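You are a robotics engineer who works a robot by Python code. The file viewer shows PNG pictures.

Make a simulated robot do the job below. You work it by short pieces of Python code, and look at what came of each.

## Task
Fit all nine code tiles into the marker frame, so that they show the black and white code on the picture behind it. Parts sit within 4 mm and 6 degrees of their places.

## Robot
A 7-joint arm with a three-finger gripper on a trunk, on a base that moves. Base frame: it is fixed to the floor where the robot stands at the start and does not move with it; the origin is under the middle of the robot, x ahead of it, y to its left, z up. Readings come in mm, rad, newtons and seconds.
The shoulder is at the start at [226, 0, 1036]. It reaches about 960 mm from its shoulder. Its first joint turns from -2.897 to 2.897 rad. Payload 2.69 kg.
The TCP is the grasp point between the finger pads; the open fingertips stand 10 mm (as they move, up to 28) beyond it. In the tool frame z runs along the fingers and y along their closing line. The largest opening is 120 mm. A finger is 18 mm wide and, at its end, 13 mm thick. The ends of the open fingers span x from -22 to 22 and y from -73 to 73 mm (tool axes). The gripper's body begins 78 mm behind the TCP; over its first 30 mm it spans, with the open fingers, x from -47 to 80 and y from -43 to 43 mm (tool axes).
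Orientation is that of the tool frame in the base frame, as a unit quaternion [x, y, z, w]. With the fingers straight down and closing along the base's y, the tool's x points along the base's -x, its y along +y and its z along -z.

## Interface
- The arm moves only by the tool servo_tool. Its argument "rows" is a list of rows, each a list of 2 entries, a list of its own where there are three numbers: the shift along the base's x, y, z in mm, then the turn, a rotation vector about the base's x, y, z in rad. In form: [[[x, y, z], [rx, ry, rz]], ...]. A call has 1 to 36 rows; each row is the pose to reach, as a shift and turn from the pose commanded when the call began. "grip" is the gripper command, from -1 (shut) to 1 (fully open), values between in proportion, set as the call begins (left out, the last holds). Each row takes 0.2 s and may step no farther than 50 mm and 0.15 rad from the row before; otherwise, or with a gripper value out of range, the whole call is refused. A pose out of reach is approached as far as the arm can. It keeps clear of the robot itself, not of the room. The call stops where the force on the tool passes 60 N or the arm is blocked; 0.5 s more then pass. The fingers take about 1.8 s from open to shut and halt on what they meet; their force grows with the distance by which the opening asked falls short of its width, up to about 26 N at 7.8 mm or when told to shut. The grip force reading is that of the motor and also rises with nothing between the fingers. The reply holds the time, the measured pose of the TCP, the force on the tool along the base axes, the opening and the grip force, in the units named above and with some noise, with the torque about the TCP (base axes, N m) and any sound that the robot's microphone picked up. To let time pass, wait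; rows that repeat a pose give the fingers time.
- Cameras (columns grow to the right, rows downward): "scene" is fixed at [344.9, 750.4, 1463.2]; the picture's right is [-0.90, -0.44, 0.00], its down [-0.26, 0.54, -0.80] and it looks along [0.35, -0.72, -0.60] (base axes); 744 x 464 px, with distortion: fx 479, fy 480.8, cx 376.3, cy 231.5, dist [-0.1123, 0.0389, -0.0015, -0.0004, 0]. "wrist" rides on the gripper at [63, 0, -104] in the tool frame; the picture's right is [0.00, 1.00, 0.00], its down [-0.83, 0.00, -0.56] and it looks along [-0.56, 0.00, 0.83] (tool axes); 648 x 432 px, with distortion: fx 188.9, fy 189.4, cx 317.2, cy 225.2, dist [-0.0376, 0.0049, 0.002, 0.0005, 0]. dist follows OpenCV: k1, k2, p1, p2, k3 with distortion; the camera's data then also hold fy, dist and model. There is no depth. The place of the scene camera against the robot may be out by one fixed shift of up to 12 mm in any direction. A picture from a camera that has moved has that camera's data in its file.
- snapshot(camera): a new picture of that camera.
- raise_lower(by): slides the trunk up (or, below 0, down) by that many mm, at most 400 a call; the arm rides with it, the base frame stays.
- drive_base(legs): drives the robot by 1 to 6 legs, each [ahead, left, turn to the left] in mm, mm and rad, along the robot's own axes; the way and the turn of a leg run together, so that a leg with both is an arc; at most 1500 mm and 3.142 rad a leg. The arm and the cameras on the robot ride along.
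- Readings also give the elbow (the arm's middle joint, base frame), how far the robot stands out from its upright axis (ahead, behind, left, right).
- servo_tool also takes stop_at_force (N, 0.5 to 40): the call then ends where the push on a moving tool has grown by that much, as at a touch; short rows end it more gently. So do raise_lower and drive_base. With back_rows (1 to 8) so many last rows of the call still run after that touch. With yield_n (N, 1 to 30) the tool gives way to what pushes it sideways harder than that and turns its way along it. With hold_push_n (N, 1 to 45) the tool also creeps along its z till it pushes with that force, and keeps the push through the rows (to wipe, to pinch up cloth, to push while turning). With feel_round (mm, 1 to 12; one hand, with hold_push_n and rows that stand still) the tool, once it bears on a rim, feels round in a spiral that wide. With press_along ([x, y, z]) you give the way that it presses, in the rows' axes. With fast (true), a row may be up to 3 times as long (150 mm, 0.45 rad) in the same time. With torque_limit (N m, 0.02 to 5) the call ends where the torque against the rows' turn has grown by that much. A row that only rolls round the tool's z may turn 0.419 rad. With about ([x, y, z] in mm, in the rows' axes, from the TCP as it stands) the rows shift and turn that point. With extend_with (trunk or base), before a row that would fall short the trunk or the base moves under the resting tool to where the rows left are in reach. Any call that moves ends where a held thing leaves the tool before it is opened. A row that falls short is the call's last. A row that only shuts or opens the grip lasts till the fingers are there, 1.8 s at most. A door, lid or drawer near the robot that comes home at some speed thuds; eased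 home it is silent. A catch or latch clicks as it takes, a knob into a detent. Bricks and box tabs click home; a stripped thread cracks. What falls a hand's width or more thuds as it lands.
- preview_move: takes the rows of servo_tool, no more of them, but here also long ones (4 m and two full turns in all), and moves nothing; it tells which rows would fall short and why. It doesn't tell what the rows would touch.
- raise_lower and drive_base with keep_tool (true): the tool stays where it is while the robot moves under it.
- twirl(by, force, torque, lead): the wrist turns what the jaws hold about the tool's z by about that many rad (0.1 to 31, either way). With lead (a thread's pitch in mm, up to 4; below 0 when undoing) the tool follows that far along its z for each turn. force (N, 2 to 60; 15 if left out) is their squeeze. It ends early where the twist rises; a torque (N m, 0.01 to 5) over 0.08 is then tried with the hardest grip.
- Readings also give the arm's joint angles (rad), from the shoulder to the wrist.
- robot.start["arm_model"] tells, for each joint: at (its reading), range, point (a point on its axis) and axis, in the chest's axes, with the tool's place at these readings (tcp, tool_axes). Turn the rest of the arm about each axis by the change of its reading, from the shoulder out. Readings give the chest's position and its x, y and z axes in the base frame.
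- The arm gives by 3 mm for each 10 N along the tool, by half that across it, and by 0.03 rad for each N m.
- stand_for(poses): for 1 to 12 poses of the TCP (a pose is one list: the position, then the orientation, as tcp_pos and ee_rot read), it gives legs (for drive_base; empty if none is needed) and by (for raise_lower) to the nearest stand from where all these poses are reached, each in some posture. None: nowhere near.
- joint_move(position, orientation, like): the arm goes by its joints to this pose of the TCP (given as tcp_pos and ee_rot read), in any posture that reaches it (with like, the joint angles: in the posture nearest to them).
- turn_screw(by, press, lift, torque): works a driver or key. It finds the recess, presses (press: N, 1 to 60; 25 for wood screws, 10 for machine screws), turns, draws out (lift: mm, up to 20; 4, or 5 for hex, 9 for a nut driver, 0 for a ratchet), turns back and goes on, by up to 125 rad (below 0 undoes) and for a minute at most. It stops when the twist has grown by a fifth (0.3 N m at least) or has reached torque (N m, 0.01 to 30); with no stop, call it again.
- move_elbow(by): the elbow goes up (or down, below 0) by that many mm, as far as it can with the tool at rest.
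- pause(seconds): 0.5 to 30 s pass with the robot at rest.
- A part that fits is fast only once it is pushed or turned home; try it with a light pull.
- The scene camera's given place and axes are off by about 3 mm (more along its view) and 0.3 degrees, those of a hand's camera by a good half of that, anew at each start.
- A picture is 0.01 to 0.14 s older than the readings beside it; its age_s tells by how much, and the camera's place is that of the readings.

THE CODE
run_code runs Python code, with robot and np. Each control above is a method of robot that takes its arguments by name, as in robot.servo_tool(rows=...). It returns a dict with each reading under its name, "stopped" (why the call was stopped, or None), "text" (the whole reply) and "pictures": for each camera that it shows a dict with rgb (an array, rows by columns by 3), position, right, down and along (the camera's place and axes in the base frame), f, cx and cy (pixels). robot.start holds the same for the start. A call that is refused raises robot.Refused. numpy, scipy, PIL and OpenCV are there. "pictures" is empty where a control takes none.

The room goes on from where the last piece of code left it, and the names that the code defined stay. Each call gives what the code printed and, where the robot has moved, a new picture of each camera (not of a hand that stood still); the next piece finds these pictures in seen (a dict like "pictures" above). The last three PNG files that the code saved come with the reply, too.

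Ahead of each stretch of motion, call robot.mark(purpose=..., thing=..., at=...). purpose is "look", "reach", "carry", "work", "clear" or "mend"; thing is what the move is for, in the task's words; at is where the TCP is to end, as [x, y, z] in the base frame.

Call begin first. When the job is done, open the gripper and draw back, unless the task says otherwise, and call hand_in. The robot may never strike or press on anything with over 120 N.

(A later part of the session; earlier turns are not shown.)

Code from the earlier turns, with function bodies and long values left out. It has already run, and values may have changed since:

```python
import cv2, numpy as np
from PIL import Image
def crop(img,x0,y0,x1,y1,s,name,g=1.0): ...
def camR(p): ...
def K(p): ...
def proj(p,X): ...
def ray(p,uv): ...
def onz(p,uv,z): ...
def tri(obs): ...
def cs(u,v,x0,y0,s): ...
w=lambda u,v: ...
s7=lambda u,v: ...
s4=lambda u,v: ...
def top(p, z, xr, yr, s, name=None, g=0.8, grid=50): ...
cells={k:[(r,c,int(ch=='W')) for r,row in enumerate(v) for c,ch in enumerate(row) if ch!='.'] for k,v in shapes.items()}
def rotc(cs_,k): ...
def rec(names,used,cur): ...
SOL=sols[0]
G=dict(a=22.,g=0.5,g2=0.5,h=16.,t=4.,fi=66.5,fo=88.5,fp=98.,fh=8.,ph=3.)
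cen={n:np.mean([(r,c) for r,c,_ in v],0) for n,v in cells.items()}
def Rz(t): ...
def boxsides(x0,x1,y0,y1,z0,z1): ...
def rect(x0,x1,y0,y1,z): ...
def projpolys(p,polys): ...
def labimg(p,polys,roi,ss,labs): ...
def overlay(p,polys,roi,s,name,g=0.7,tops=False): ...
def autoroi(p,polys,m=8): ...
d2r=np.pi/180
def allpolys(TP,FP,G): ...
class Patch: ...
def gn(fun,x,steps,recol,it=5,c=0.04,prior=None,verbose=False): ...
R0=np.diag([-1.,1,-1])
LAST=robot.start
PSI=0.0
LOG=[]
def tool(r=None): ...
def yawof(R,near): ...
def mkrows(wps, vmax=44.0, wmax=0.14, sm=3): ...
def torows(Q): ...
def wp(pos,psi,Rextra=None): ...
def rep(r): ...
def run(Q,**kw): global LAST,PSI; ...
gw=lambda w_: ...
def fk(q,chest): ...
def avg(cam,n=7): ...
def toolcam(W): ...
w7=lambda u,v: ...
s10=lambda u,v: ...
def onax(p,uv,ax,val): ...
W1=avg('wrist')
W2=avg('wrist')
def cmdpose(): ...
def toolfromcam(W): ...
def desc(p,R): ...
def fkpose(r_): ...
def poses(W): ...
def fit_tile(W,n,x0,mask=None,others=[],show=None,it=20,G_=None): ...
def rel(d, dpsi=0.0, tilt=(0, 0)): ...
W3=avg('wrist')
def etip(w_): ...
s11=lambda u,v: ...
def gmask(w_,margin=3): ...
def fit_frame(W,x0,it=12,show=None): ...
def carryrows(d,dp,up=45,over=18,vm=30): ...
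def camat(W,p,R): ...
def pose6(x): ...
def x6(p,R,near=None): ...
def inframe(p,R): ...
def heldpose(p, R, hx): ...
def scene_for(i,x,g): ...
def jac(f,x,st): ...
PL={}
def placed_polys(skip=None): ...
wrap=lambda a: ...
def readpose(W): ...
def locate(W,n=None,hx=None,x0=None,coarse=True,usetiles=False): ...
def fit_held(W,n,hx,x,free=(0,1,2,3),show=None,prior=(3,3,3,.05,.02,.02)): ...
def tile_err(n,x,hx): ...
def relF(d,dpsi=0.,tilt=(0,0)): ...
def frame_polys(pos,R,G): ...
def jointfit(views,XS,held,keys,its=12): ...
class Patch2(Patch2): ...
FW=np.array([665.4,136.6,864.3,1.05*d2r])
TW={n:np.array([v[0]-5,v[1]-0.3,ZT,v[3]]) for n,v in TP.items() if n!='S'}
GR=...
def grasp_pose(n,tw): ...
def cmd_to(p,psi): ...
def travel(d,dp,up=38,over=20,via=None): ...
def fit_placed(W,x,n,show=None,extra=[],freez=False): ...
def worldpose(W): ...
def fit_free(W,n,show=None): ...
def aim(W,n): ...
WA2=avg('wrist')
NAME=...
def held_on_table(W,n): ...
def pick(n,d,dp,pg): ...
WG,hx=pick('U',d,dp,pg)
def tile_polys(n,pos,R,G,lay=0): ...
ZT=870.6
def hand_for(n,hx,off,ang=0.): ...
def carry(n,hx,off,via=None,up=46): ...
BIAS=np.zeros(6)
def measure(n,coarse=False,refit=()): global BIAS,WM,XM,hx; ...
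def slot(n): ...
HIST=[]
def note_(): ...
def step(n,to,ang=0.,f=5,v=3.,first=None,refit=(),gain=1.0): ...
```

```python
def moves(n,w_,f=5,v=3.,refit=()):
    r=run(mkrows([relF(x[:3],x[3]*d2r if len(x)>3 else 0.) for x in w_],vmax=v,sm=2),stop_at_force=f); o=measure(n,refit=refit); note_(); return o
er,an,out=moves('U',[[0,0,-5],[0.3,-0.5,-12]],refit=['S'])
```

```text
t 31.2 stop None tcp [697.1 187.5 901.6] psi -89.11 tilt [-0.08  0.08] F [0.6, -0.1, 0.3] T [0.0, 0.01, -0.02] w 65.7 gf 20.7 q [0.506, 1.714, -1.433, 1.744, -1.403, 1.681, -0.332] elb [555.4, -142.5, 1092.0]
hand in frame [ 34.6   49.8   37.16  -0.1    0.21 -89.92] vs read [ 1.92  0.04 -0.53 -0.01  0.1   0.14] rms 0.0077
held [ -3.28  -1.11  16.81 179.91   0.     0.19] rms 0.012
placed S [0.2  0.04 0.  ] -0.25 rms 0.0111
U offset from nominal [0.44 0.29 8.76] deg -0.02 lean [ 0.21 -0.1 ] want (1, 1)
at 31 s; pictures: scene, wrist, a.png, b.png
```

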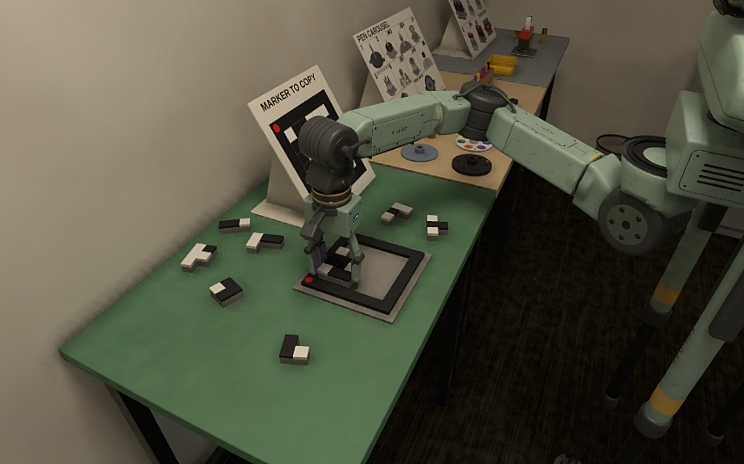

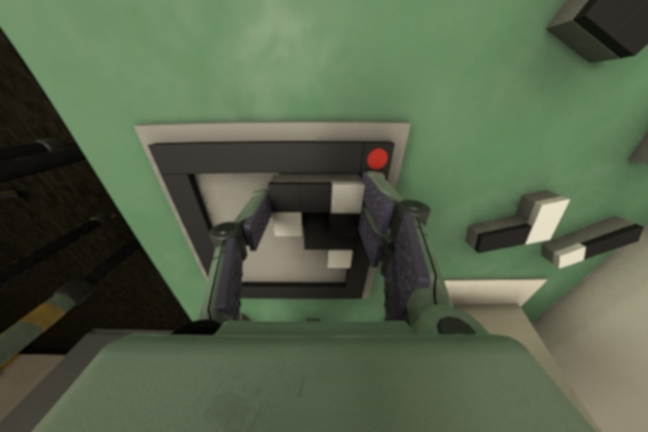

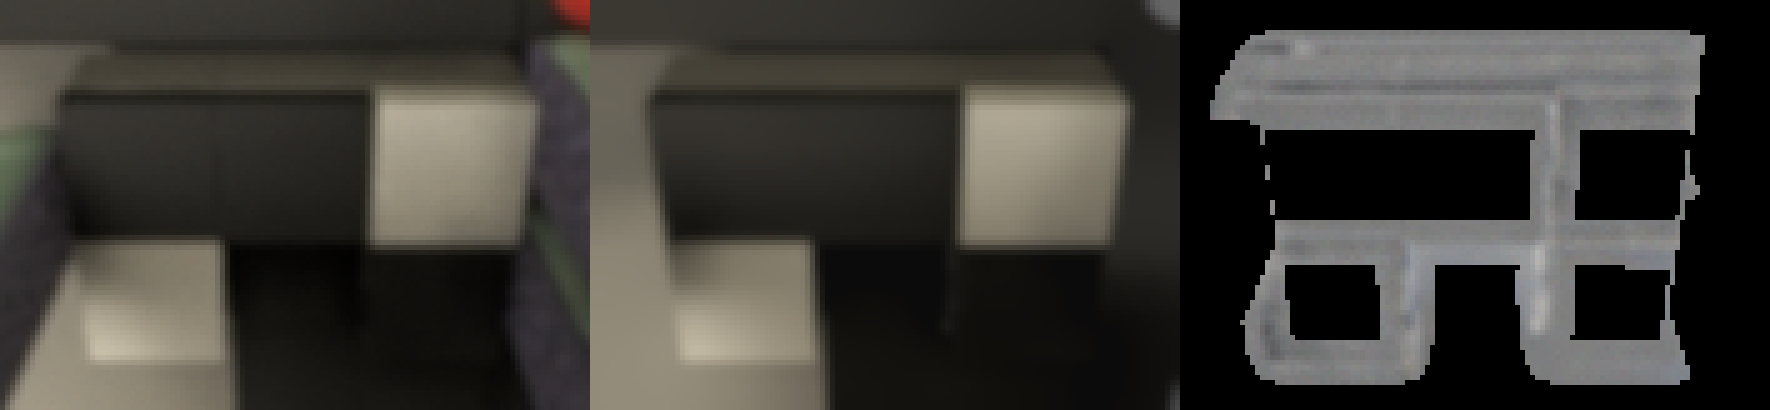

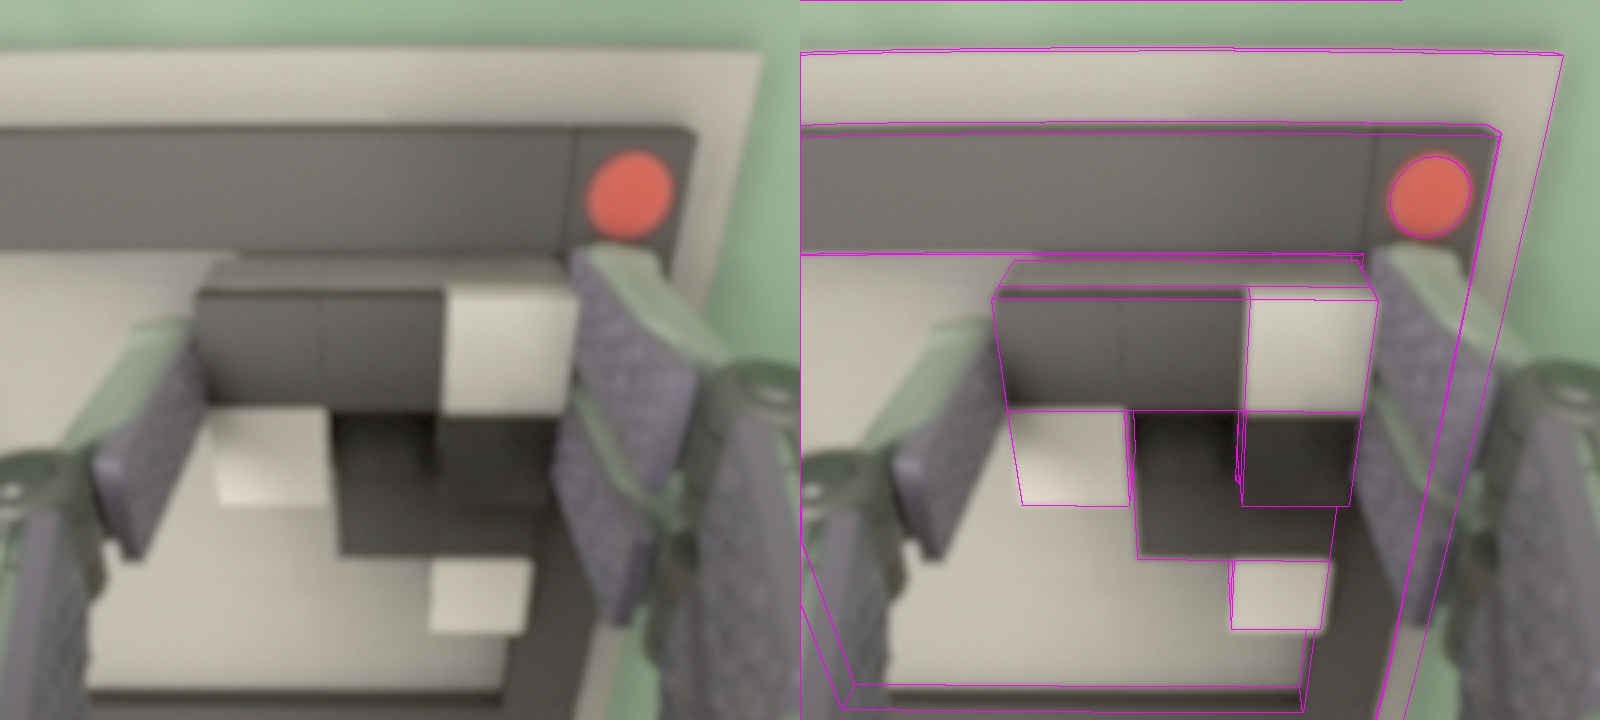

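```python
PL['S']=0.5*(PL['S']+out['S'])
er,an,out=moves('U',[[0,0,-3],[0.5,0.5,-7],[0.5,0.5,-9.3]],f=4,v=2.5,refit=['S'])
```

```text
t 32.9 stop stopped in row 5: the force on the tool changed by as much as was asked; the commanded pose now lies on the row's line, as far along as the tool got tcp [697.4 188.2 894.8] psi -89.11 tilt [-0.16 -0.  ] F [0.4, 0.1, 0.1] T [-0.01, -0.04, -0.04] w 65.7 gf 20.7 q [0.504, 1.705, -1.447, 1.745, -1.415, 1.67, -0.33] elb [553.0, -141.5, 1090.3]
hand in frame [ 35.13  50.56  28.98  -0.13   0.11 -89.93] vs read [ 1.93  0.04 -1.19  0.02  0.08  0.15] rms 0.0073
held [ -3.17  -1.12  16.71 179.86   0.     0.19] rms 0.0096
placed S [0.18 0.05 0.  ] -0.38 rms 0.007
U offset from nominal [0.99 1.16 0.68] deg -0.08 lean [ 0.11 -0.06] want (1, 1)
at 33 s; pictures: scene, wrist, a.png, b.png
```

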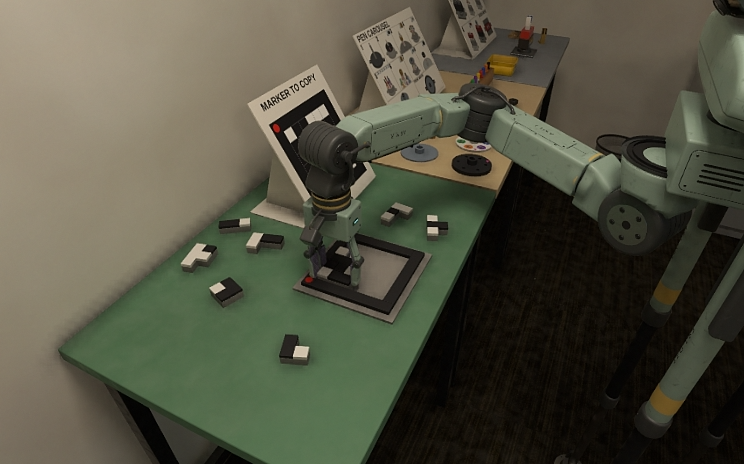

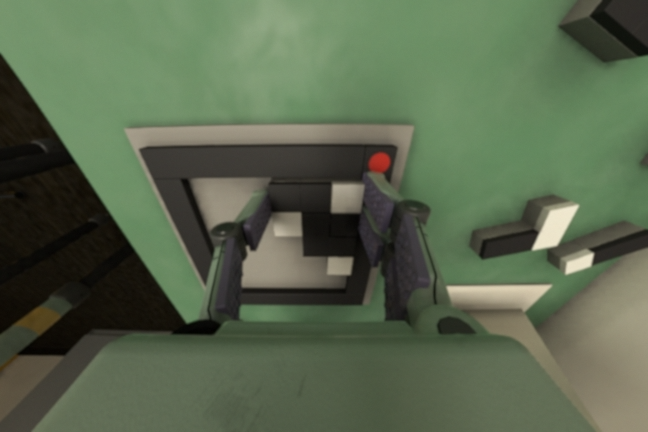

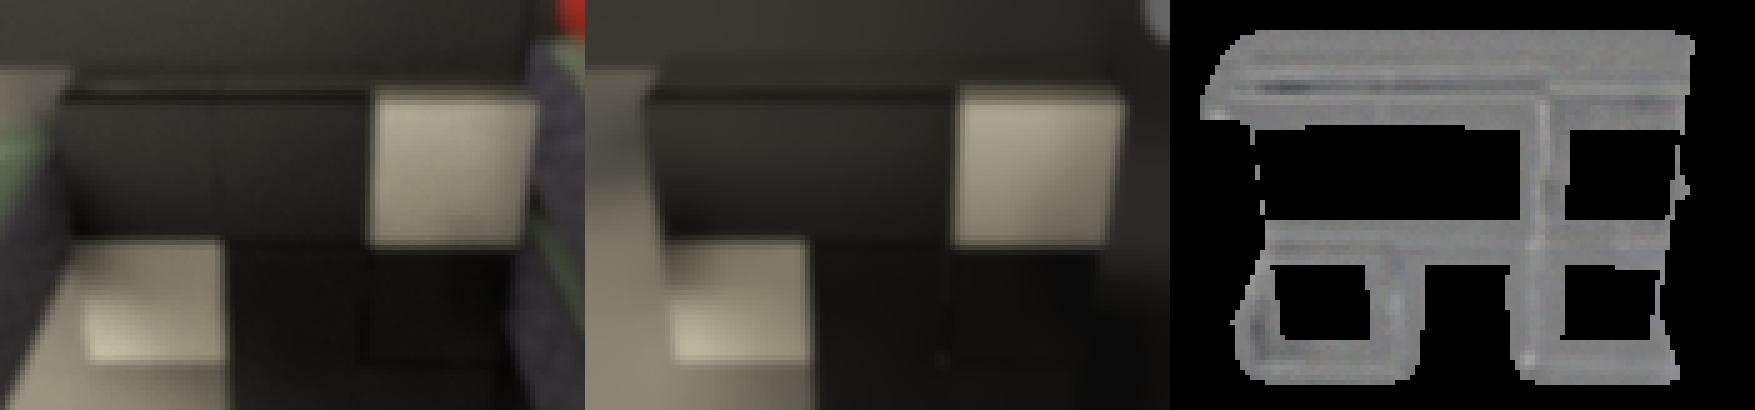

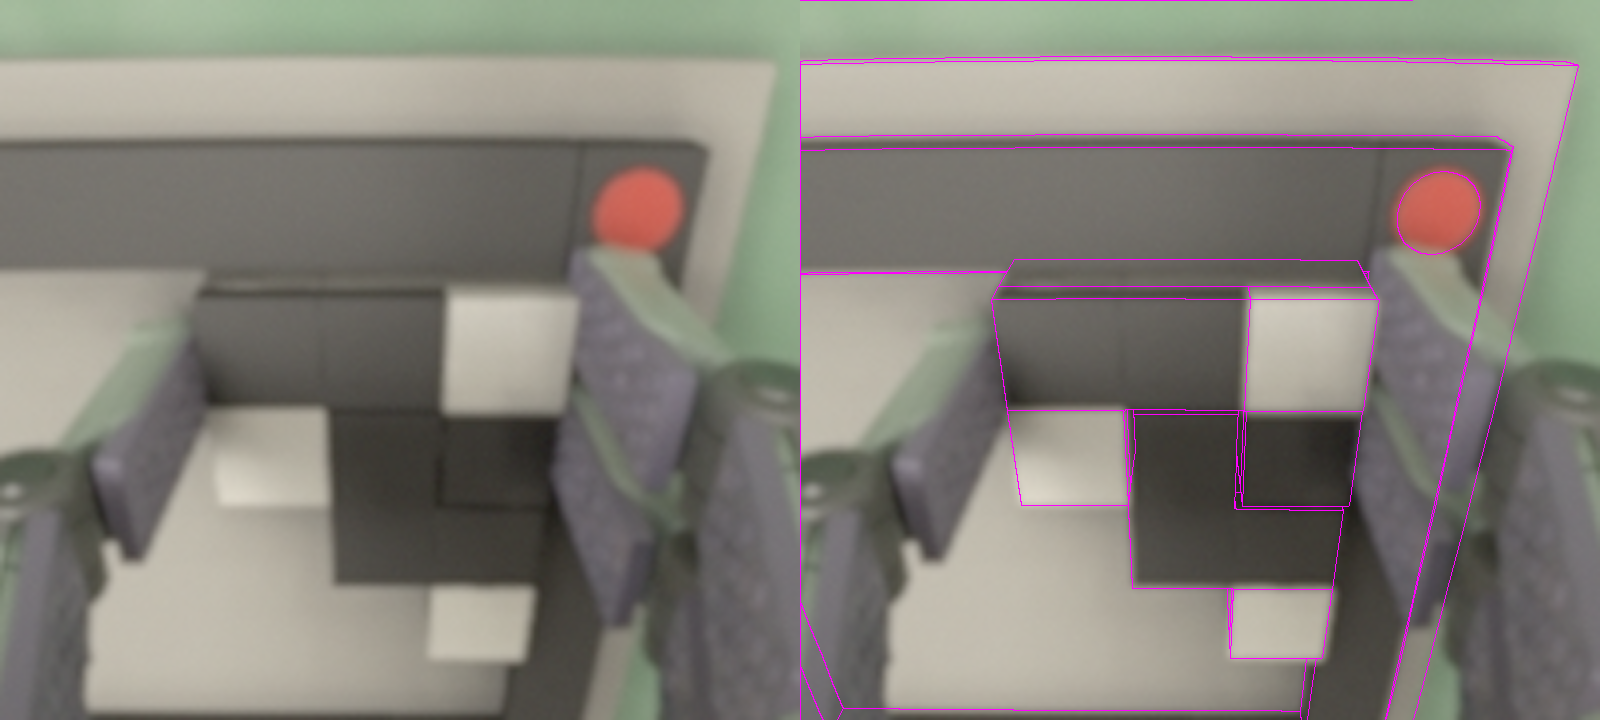

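```python
LOG[-1][0][-1][2]=-8.1
_tp=tile_polys
def tile_polys(n,pos,R,G,lay=0):
    P=_tp(n,pos,R,G,lay)
    if not lay: return P
    out=[]
    for L,lab,q,nn in P:
        if lab[2]=='top': out.append((L,lab,q,nn)); continue
        z0,z1=q[:2,2].mean(),q[2:,2].mean()
        for a,b,L2 in ((-99,0,2),(0,5.6,4),(5.6,11.6,6),(11.6,999,L)):
            a,b=max(a,z0),min(b,z1)
            if b>a+1e-3:
                ta,tb=(a-z0)/(z1-z0),(b-z0)/(z1-z0); e=q[3]-q[0]
                out.append((L2,lab,np.array([q[0]+ta*e,q[1]+ta*e,q[1]+tb*e,q[0]+tb*e]),nn))
    return out
def moves(n,w_,f=5,v=3.,refit=()):
    z0=XM[2]; r=run(mkrows([relF(x[:3],x[3]*d2r if len(x)>3 else 0.) for x in w_],vmax=v,sm=2),stop_at_force=f); o=measure(n,refit=refit)
    if r['stopped']:
        Q_=LOG[-1][0]; dz=XM[2]-z0; Z=np.vstack([np.zeros(6),Q_])[::-1]; Q_[-1]=[np.interp(dz,Z[:,2],Z[:,i]) for i in range(6)]
    note_(); return o
def release(n,extra=9):
    global WR,XR
    er,an=tile_err(n,XM,hx); c,th=slot(n); PL[n]=np.r_[c+[er[0],er[1],0],th+an]; TW.pop(n,None)
    robot.mark(purpose='clear',thing=NAME[n],at=[float(v) for v in tool()[0]+[0,0,18]])
    r=run(np.array([rel([0,0,0])]*4+[rel([0,0,z]) for z in (3,9,18)]),grip=gw(GR[n][2]+extra))
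    WR=avg('wrist'); XR=locate(WR,x0=readpose(WR)+BIAS*[1,1,1,0,0,0]); PL[n]=fit_placed(WR,XR,n); fit_placed(WR,XR,n,freez=True)
    return r['gripper_width']>GR[n][2]+4 and abs(PL[n][:2]-c[:2]).max()<2
def reach(n,via=None,open_=15,up=24):
    p,psi=grasp_pose(n,TW[n]); d,dp=cmd_to(p+[0,0,22],psi); Q=travel(d,dp,up=up,via=via)
    t=robot.preview_move(rows=torows(Q))['text']; print(len(Q),t); assert 'every row' in t
    robot.mark(purpose='reach',thing=NAME[n],at=[float(v) for v in p]); run(Q,grip=gw(GR[n][2]+open_))
    A=avg('wrist'); B=avg('wrist'); print('still?',np.abs(A['rgb']-B['rgb']).max()); return B
PL['S']=np.r_[slot('S')[0]+[0.2,0.25,0],slot('S')[1]-0.1*d2r]
GR['V']=(0,(4.9,1.5),43.2,8.5,-69)
if release('U'):
    WA=reach('V'); d,dp,e,pg=aim(WA,'V')
```

```text
U offset from nominal [0.99 1.16 0.68] deg -0.08 lean [ 0.11 -0.06] want (1, 1)
t 35.0 stop None tcp [697.6 189.7 911.6] psi -89.11 tilt [0. 0.] F [0.3, -0.4, 0.3] T [-0.01, 0.04, -0.01] w 73.7 gf 0.1 q [0.497, 1.728, -1.422, 1.731, -1.389, 1.691, -0.33] elb [555.5, -135.7, 1097.2]
hand in frame [ 34.59  52.65  47.37  -0.11   0.1  -89.92] vs read [ 1.65  0.27 -0.13 -0.05  0.04  0.16] rms 0.0075
placed U [1.06 0.91 0.  ] -0.03 rms 0.0078
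placed U [0.94 1.31 0.93] -0.06 rms 0.0074
10 every row is in reach
t 37.5 stop None tcp [670.7 366.5 912.1] psi -68.24 tilt [0.16 0.03] F [0.6, -0.4, -0.8] T [0.02, 0.03, 0.0] w 58.1 gf 0.1 q [0.044, 1.744, -1.478, 1.443, -1.412, 1.682, -0.534] elb [581.7, 19.5, 1102.9]
still? 5.0
V at [674.7 364.6 870.2] z fit 869.9 deg 21.33 moved [-1.2 -1. ] -0.3 rms 0.0072
move [  0.49   0.4  -22.92] -0.21
at 37 s; pictures: scene, wrist, a.png
```

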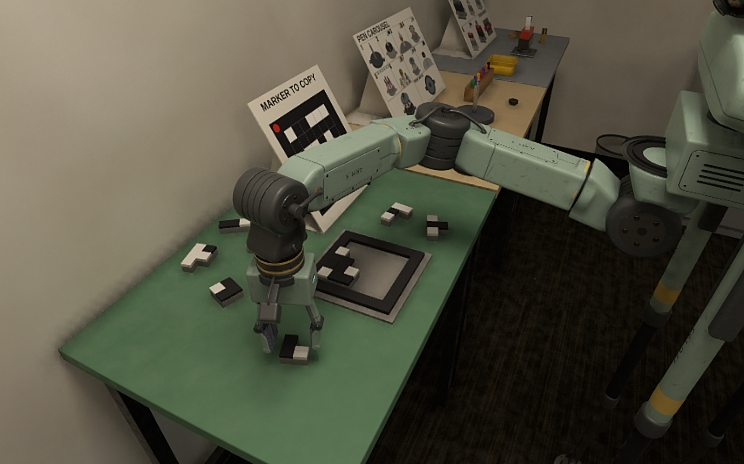

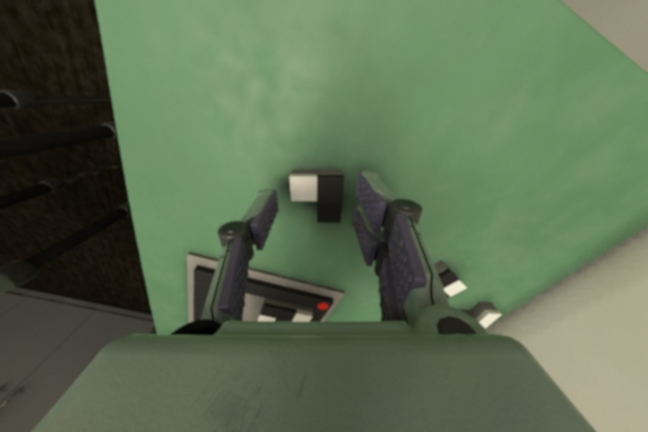

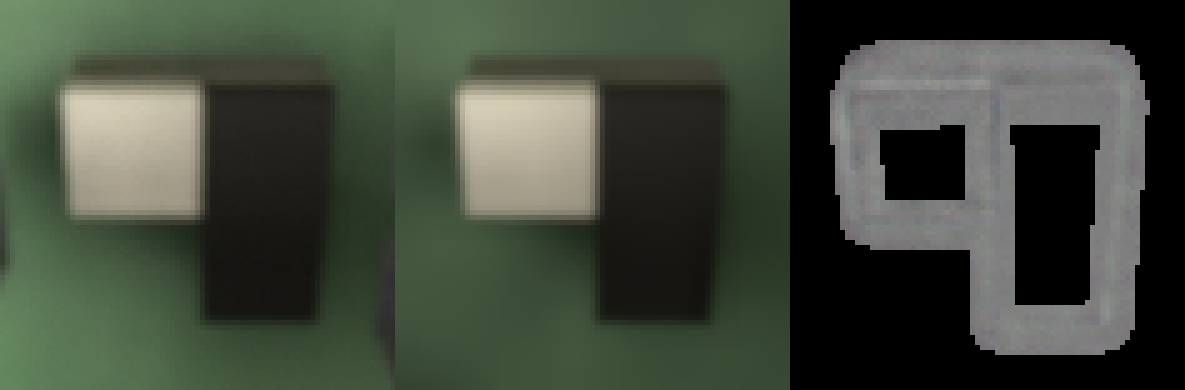

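```python
WG,hx=pick('V',d,dp,pg)
VB=np.array([0.9,1.2,0]); FW[:2]=[665.0,136.8]
assert abs(LAST['gripper_width']-43.2)<1.5 and LAST['grasp_force']>12
r=carry('V',hx,[0.5,0,12])
er,an,out=measure('V',True,['U','S']); note_()
```

```text
t 39.0 stop None tcp [674.1 368.5 886.8] psi -68.24 tilt [0.06 0.09] F [0.0, -0.7, 0.1] T [-0.01, -0.02, 0.0] w 58.1 gf 0.1 q [0.044, 1.712, -1.508, 1.447, -1.438, 1.651, -0.536] elb [581.3, 17.3, 1090.1]
t 40.2 stop None tcp [674.2 368.4 886.9] psi -68.24 tilt [0.06 0.09] F [-0.1, 1.4, -0.1] T [0.02, 0.03, -0.01] w 43.1 gf 25.4 q [0.044, 1.712, -1.508, 1.447, -1.438, 1.649, -0.536] elb [581.3, 17.3, 1090.1]
V at [678.8 363.6 867.6] z fit 864.7 deg 21.16 moved [ 4.1 -1. ] -0.2 rms 0.0201
held [-7.76  2.25 19.38 89.34  0.   -0.02] depth 7.4
15 every row is in reach
t 43.5 stop None tcp [609.9 157.5 906.7] psi 1.38 tilt [-0.23 -0.12] F [0.8, 0.7, -0.7] T [-0.02, 0.02, 0.03] w 43.1 gf 25.2 q [0.667, 1.726, -1.372, 2.07, -1.34, 1.669, -1.735] elb [528.9, -189.3, 1097.7]
hand in frame [-55.45  22.38  42.13  -0.33  -0.42   0.54] vs read [-1.24  1.14 -0.37 -0.16 -0.26  0.1 ] rms 0.0114
held [-6.38  2.44 19.14 89.64  0.   -0.02] rms 0.0099
placed U [0.35 0.66 0.  ] -0.3 rms 0.0111
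placed S [-0.06 -0.32  0.  ] 0.0 rms 0.0176
V offset from nominal [-1.29 -0.9  11.42] deg 0.17 lean [-0.44  0.33] want (-1, 0)
at 44 s; pictures: scene, wrist, a.png, b.png
```

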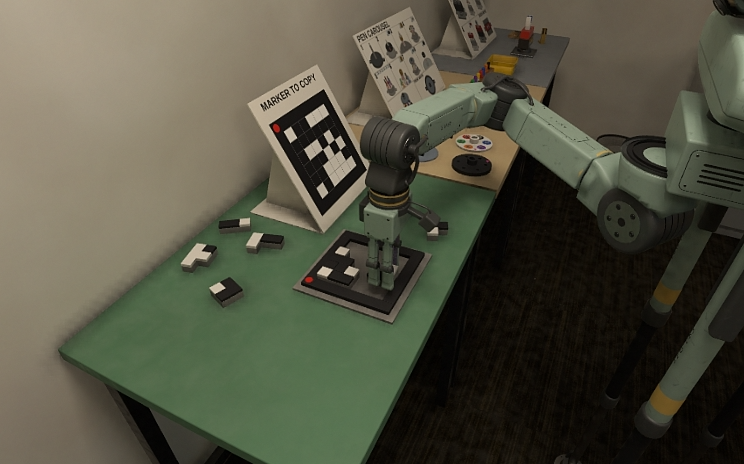

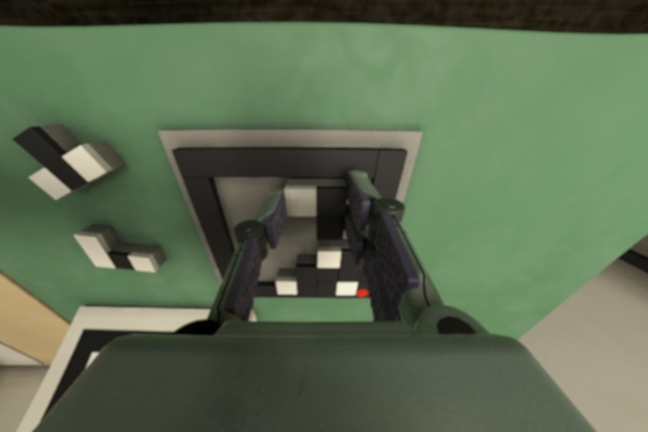

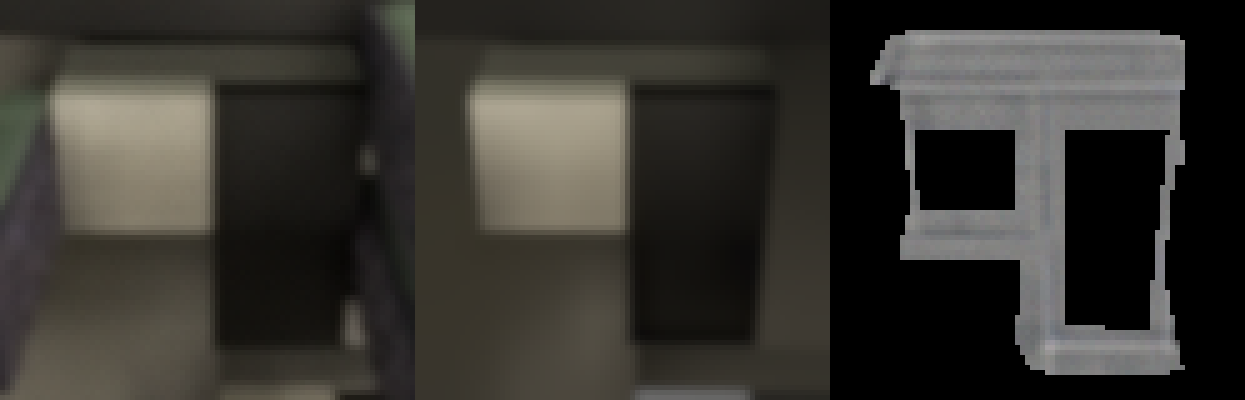

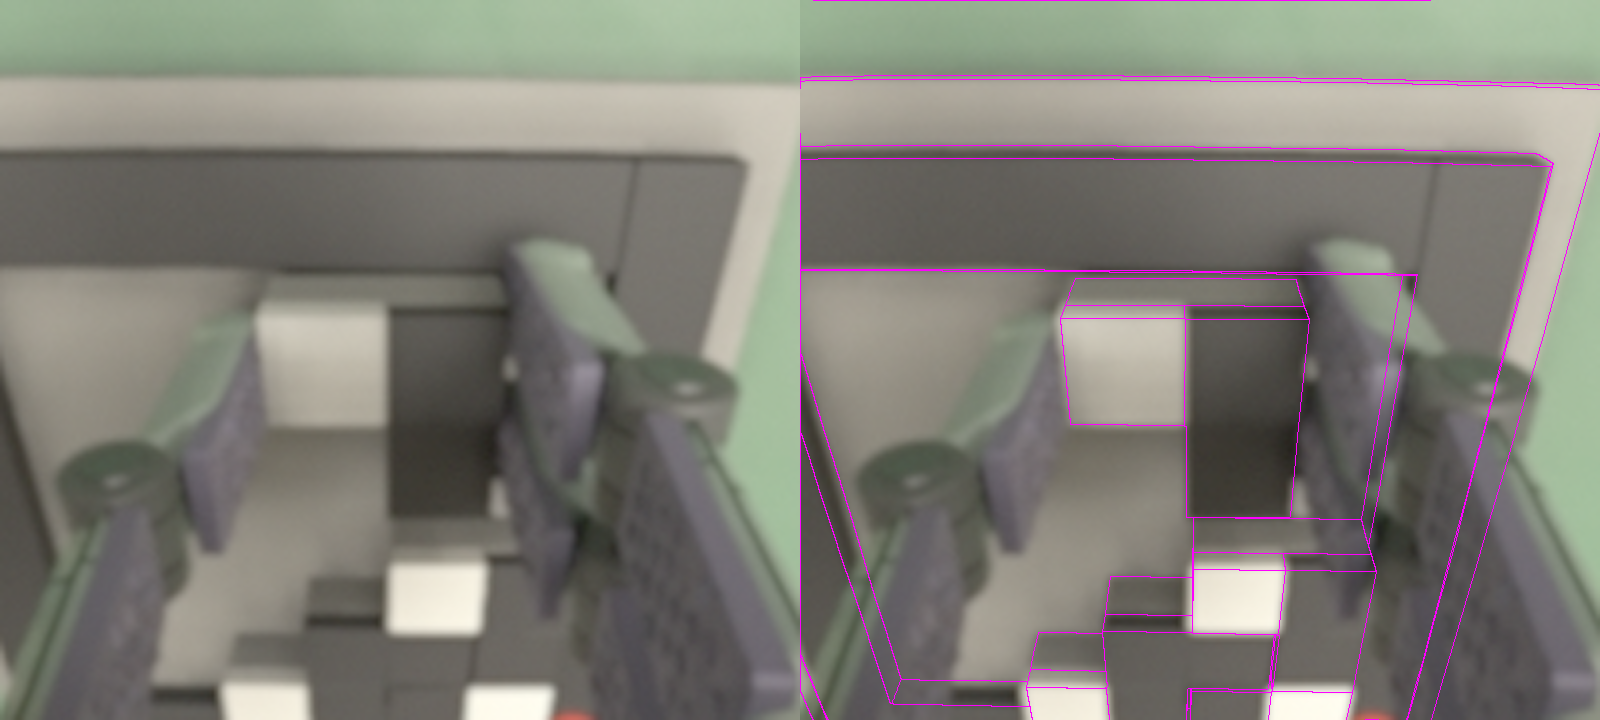

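```python
def locate(W,n=None,hx=None,x0=None,coarse=True,usetiles=True):
    xr=readpose(W); x=xr.copy() if x0 is None else np.array(x0); x[5]=xr[5]+0.13*d2r; mk=gmask(W['w'])
    P0=frame_polys(np.zeros(3),np.eye(3),G)+placed_polys()
    def sc_(x):
        p,R=pose6(x); return (P0+(tile_polys(n,*heldpose(p,R,hx),G,lay=10) if n else [])),camat(W,p,R)
    if n:
        P,c=sc_(x); li=labimg(c,[q for q in P if q[1][0]==n],(0,0,648,432),1,{}); mk=mk&(cv2.dilate(li,np.ones((7,7),np.uint8))==0)
    foc=['F']+(list(PL) if usetiles is True else list(usetiles or []))
    if coarse:
        Wb=dict(W,rgb=255*cv2.GaussianBlur((W['rgb']/255.)**2.2,(0,0),2.0)**(1/2.2))
        P,c=sc_(x); P_=Patch(dict(c,rgb=Wb['rgb']),P,2.24,2.2,0,ss=4,m=14,band=8,mask=gmask(W['w'],6)&mk,focus=foc)
        f6=lambda y: np.r_[y,x[3:]]
        y,e=gn(lambda y:P_.res(*sc_(f6(y))),x[:3],[.8,.8,.8],lambda y:P_.colors(*sc_(f6(y))),8,c=0.1,prior=[5,5,.1]); x=f6(y)
    P,c=sc_(x); P_=Patch2(c,P,1.0,2.2,0,ss=8,m=10,band=4,mask=mk,focus=foc)
    x,e=gn(lambda x:P_.res(*sc_(x)),x,[.3,.3,.3,.002,.002,.002],lambda x:P_.colors(*sc_(x)),16,c=0.03,prior=[5,5,5,.0015,.0015,.002])
    print('hand in frame',(x*[1,1,1,57.3,57.3,57.3]).round(2),'vs read',((x-xr)*[1,1,1,57.3,57.3,57.3]).round(2),'rms',round(e,4))
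    return x
def fit_free(W,n,show=None,x0=None):
    p,R=worldpose(W); c=camat(W,p,R); x=(TW[n] if x0 is None else x0).copy()
    oth=sum([tile_polys(m,v[:3],Rz(v[3]),G) for m,v in TW.items() if m!=n and np.linalg.norm(v[:2]-x[:2])<130],[])
    Wb=dict(c,rgb=255*cv2.GaussianBlur((W['rgb']/255.)**2.2,(0,0),2.0)**(1/2.2))
    pf=lambda y: tile_polys(n,np.array([y[0],y[1],ZT]),Rz(y[2]),G)+oth
    P_=Patch(Wb,pf(x[[0,1,3]]),2.24,2.2,0,ss=4,m=16,band=8,mask=gmask(W['w'],5),focus=[n])
    y,e=gn(lambda y:P_.res(pf(y)),x[[0,1,3]],[.8,.8,.02],lambda y:P_.colors(pf(y)),15,c=0.1)
    cand=[fit_tile(c,n,s_,mask=gmask(W['w'],2),others=oth) for s_ in ([y[0],y[1],ZT,y[2]],x)]
    x,e=fit_tile(c,n,min(cand,key=lambda v:v[1])[0],mask=gmask(W['w'],2),others=oth,show=show)
    zf=x[2]; k=((ZT+0.5*np.clip(zf-ZT,-1.5,1.5))-c['position'][2])/(zf-c['position'][2]); x[:3]=c['position']+(x[:3]-c['position'])*k
    print(n,'at',x[:3].round(1),'z fit',round(zf,1),'deg',round(x[3]/d2r,2),'moved',(x-TW[n])[:2].round(1),round((x-TW[n])[3]/d2r,1),'rms',round(e,4)); return x,e
TW['V']=np.array([678.5,365.5,ZT,21.3*d2r]); PS_=PSI; PSI=-69*d2r; h_=held_on_table(WG,'V'); PSI=PS_
XM=locate(WM,'V',hx,x0=readpose(WM)+BIAS*[1,1,1,0,0,0])
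h2=fit_held(WM,'V',h_,XM); hx=fit_held(WM,'V',h_,XM,free=(0,1,3)); tile_err('V',XM,hx)
```

```text
V at [678.9 366.1 870.9] z fit 871.3 deg 20.99 moved [0.4 0.6] -0.3 rms 0.0079
held [-4.77  2.39 16.08 89.17  0.   -0.02] depth 10.7
hand in frame [-55.42  22.18  42.47  -0.13  -0.37   0.63] vs read [-1.21  0.94 -0.03  0.04 -0.21  0.2 ] rms 0.0111
held [-5.14  2.45 16.71 89.46  0.   -0.02] rms 0.0073
held [-4.82  2.43 16.08 89.37  0.   -0.02] rms 0.0075
V offset from nominal [-2.86 -1.03 14.82] deg -0.0 lean [-0.39  0.13] want (-1, 0)
at 44 s; pictures: a.png
```

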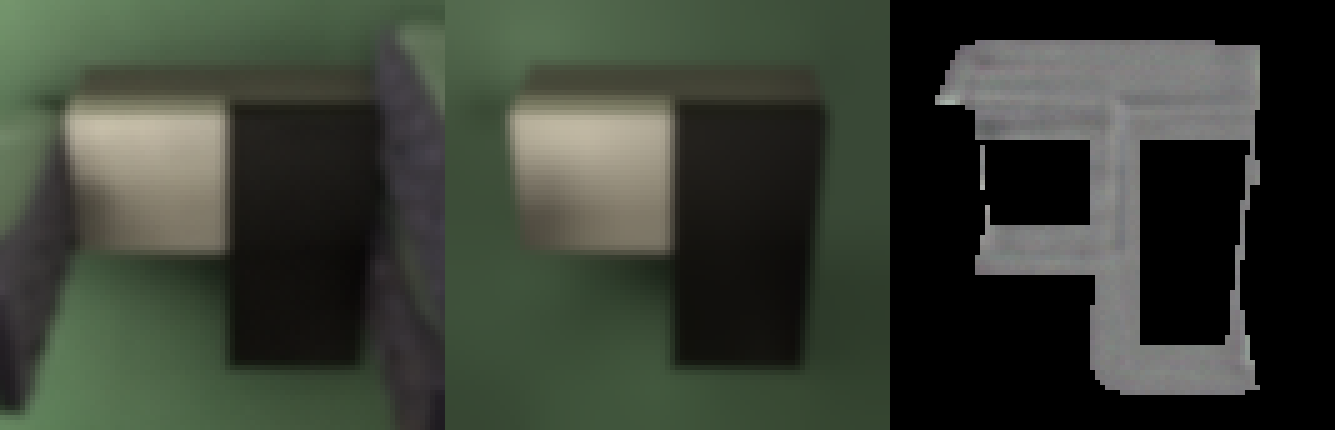

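```python
hx=h2.copy()
er,an,out=moves('V',[[2.8,0.8,-3.5],[2.8,0.8,-11]],f=4,v=3)
```

```text
t 45.0 stop None tcp [613.5 157.7 896.8] psi 1.26 tilt [-0.11 -0.12] F [0.2, 0.6, -0.7] T [0.0, -0.02, -0.01] w 43.1 gf 25.5 q [0.661, 1.714, -1.393, 2.068, -1.361, 1.656, -1.737] elb [528.4, -191.8, 1094.2]
hand in frame [-52.6   23.9   32.29  -0.16  -0.45   0.53] vs read [-1.76  1.82 -0.56 -0.03 -0.3   0.21] rms 0.0124
held [-5.1   2.45 16.69 89.43  0.   -0.02] rms 0.0089
V offset from nominal [0.27 0.68 4.04] deg -0.04 lean [-0.47  0.16] want (-1, 0)
at 45 s; pictures: scene, wrist, a.png, b.png
```

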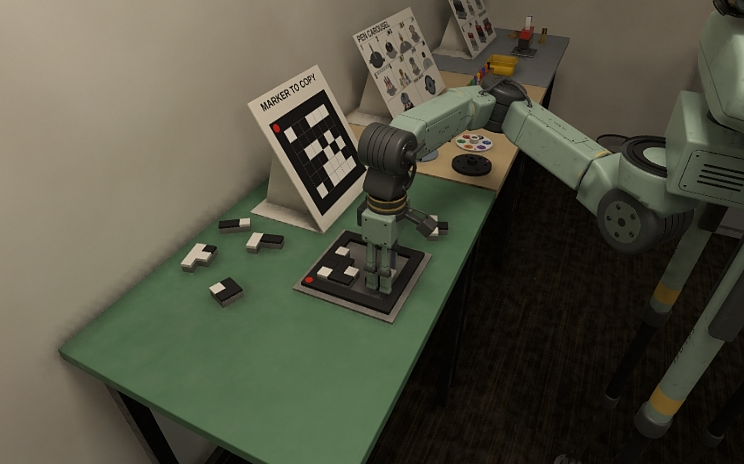

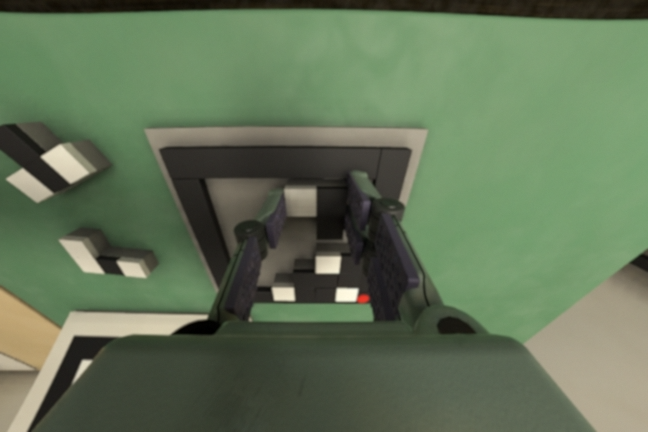

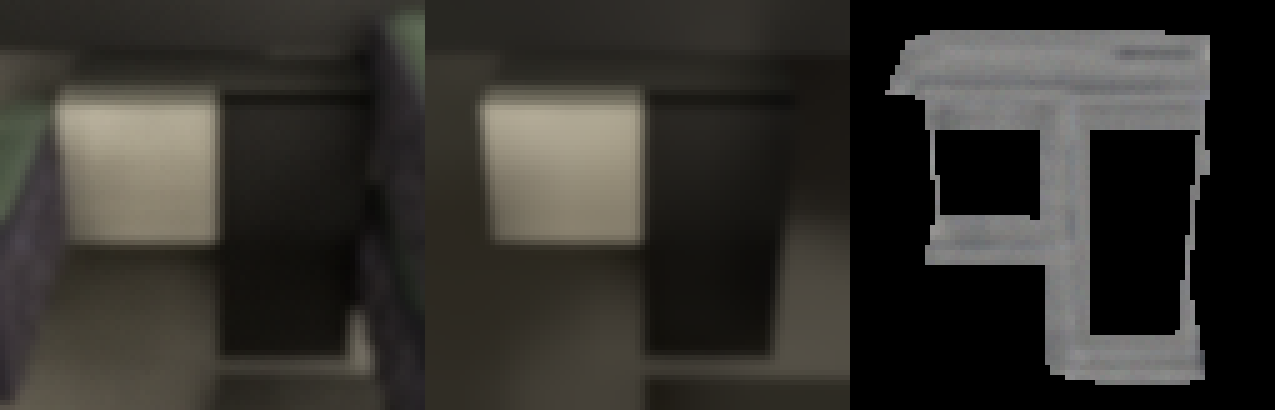

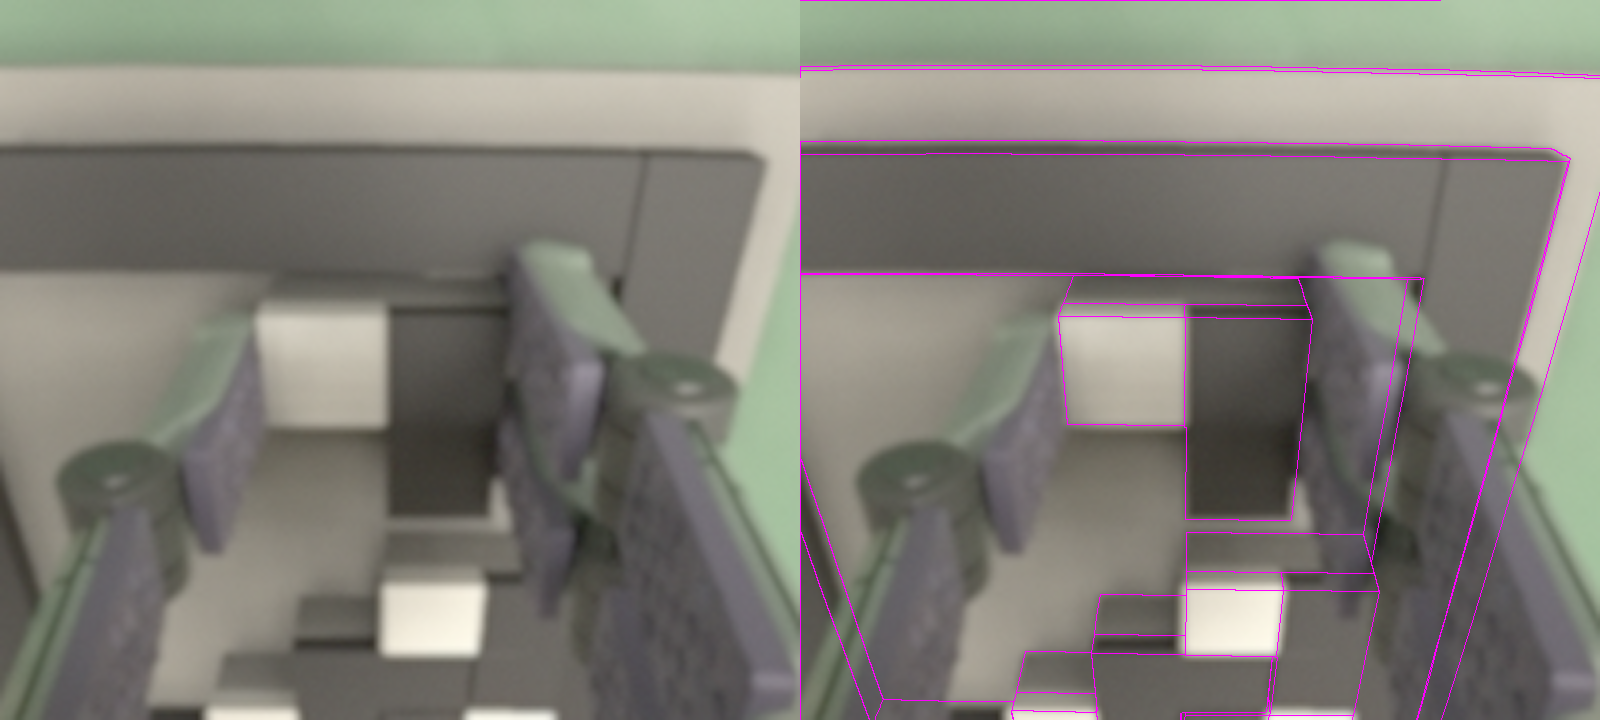

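```python
er,an,out=moves('V',[[-1.2,-0.5,-2],[-1.2,-0.5,-4.6]],f=4,v=1.5)
if er[2]<1.3 and abs(er[0]+1)<0.7 and abs(er[1])<0.6:
    GR['T']=(-180,(3.05,1.5),43.2,8,-69)
    if release('V'):
        WA=reach('T'); d,dp,e,pg=aim(WA,'T')
```

```text
t 46.8 stop stopped in row 5: the force on the tool changed by as much as was asked; the commanded pose now lies on the row's line, as far along as the tool got tcp [611.9 157.8 892.5] psi 1.26 tilt [-0.11 -0.12] F [0.0, 0.1, -0.1] T [0.01, 0.03, 0.01] w 43.1 gf 26.2 q [0.663, 1.71, -1.398, 2.073, -1.368, 1.653, -1.735] elb [527.1, -193.4, 1093.0]
hand in frame [-53.06  23.25  28.98  -0.15  -0.44   0.48] vs read [-0.89  1.19  0.52 -0.05 -0.32  0.14] rms 0.0119
held [-5.04  2.45 16.61 89.48  0.   -0.02] rms 0.0074
V offset from nominal [-0.24  0.04  0.8 ] deg -0.05 lean [-0.46  0.15] want (-1, 0)
at 47 s; pictures: scene, wrist, a.png, b.png
```

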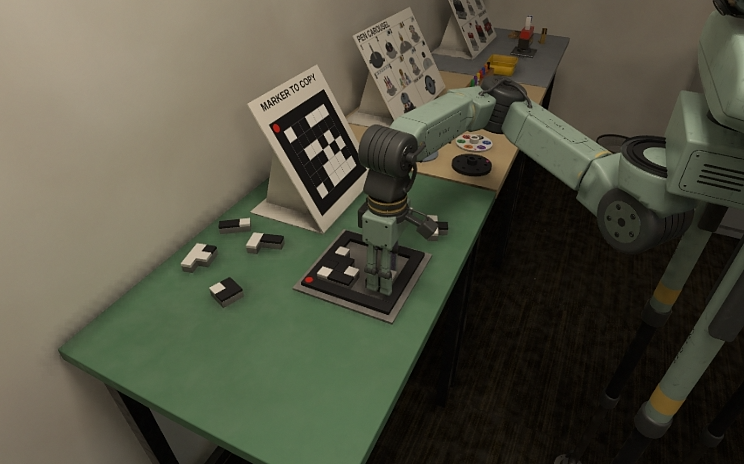

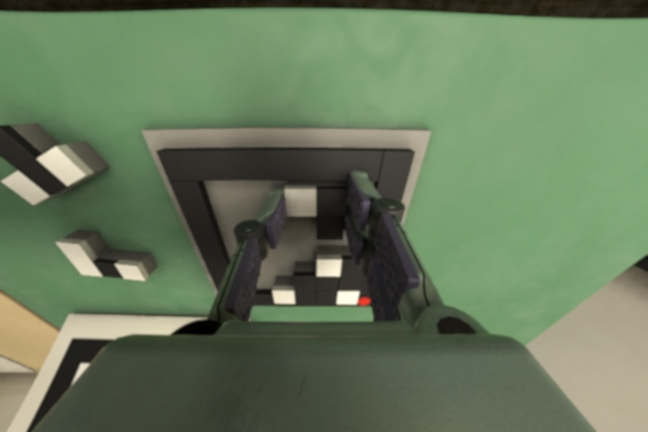

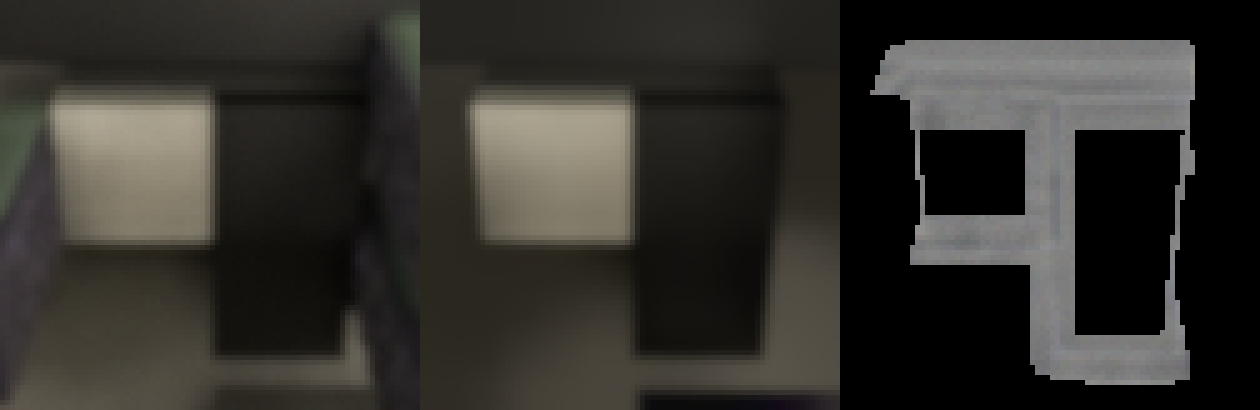

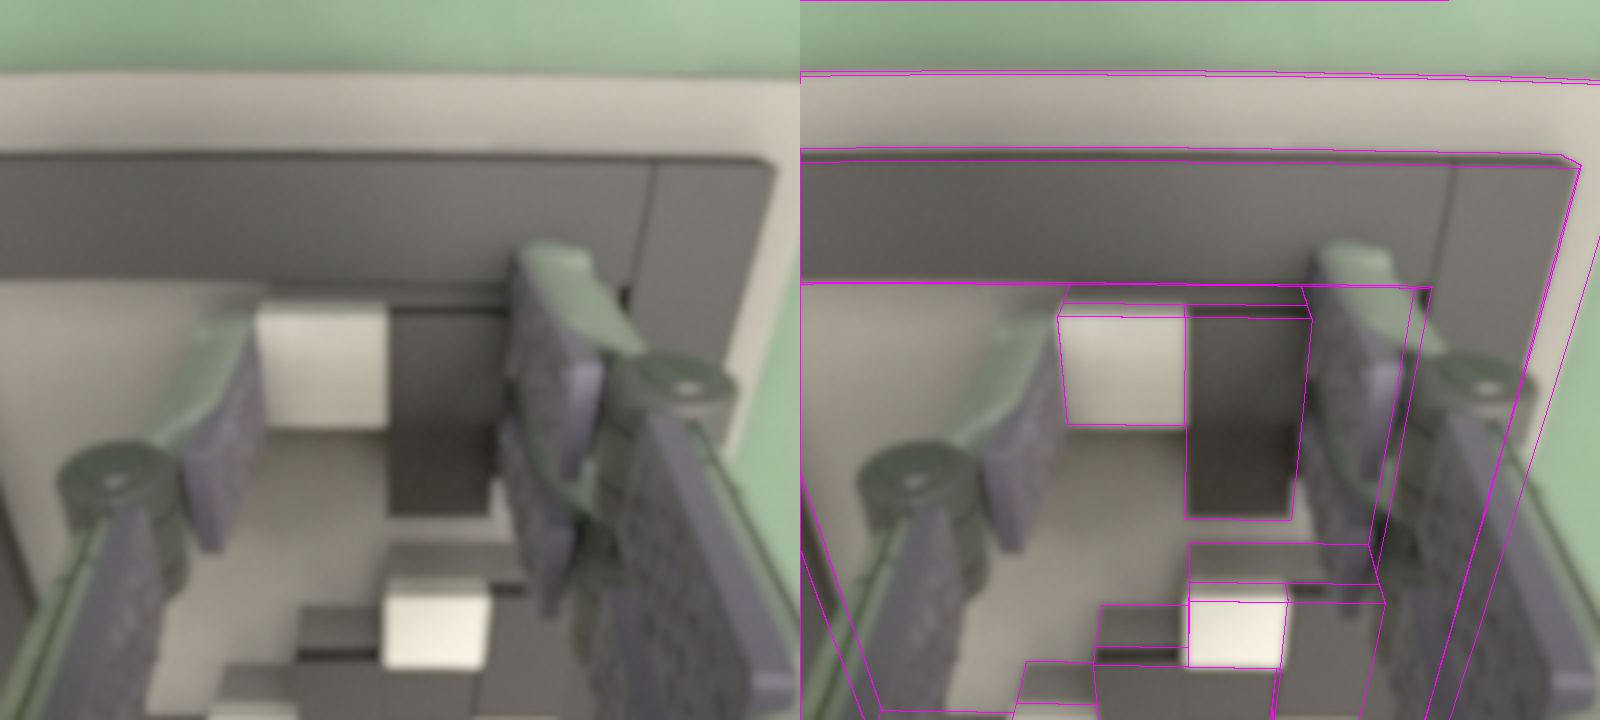

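```python
er,an,out=moves('V',[[-1.1,0,-0.1]],f=4,v=1.5)
if er[2]<1.3 and abs(er[0]+1)<0.6 and abs(er[1])<0.7:
    GR['T']=(-180,(3.05,1.5),43.2,8,-69)
    if release('V'):
        WA=reach('T'); d,dp,e,pg=aim(WA,'T')
```

```text
t 47.4 stop None tcp [610.4 158.4 893.4] psi 1.26 tilt [-0.11 -0.12] F [2.6, -0.4, 0.4] T [0.0, -0.04, -0.02] w 43.1 gf 25.7 q [0.663, 1.71, -1.398, 2.079, -1.368, 1.651, -1.73] elb [527.1, -193.4, 1093.0]
hand in frame [-54.59  23.62  29.19  -0.04  -0.42   0.52] vs read [-0.49  0.98 -0.15  0.06 -0.25  0.2 ] rms 0.0118
held [-5.07  2.47 16.64 89.48  0.   -0.02] rms 0.0071
V offset from nominal [-1.76  0.46  0.99] deg -0.01 lean [-0.44  0.04] want (-1, 0)
at 47 s; pictures: scene, wrist, a.png, b.png
```

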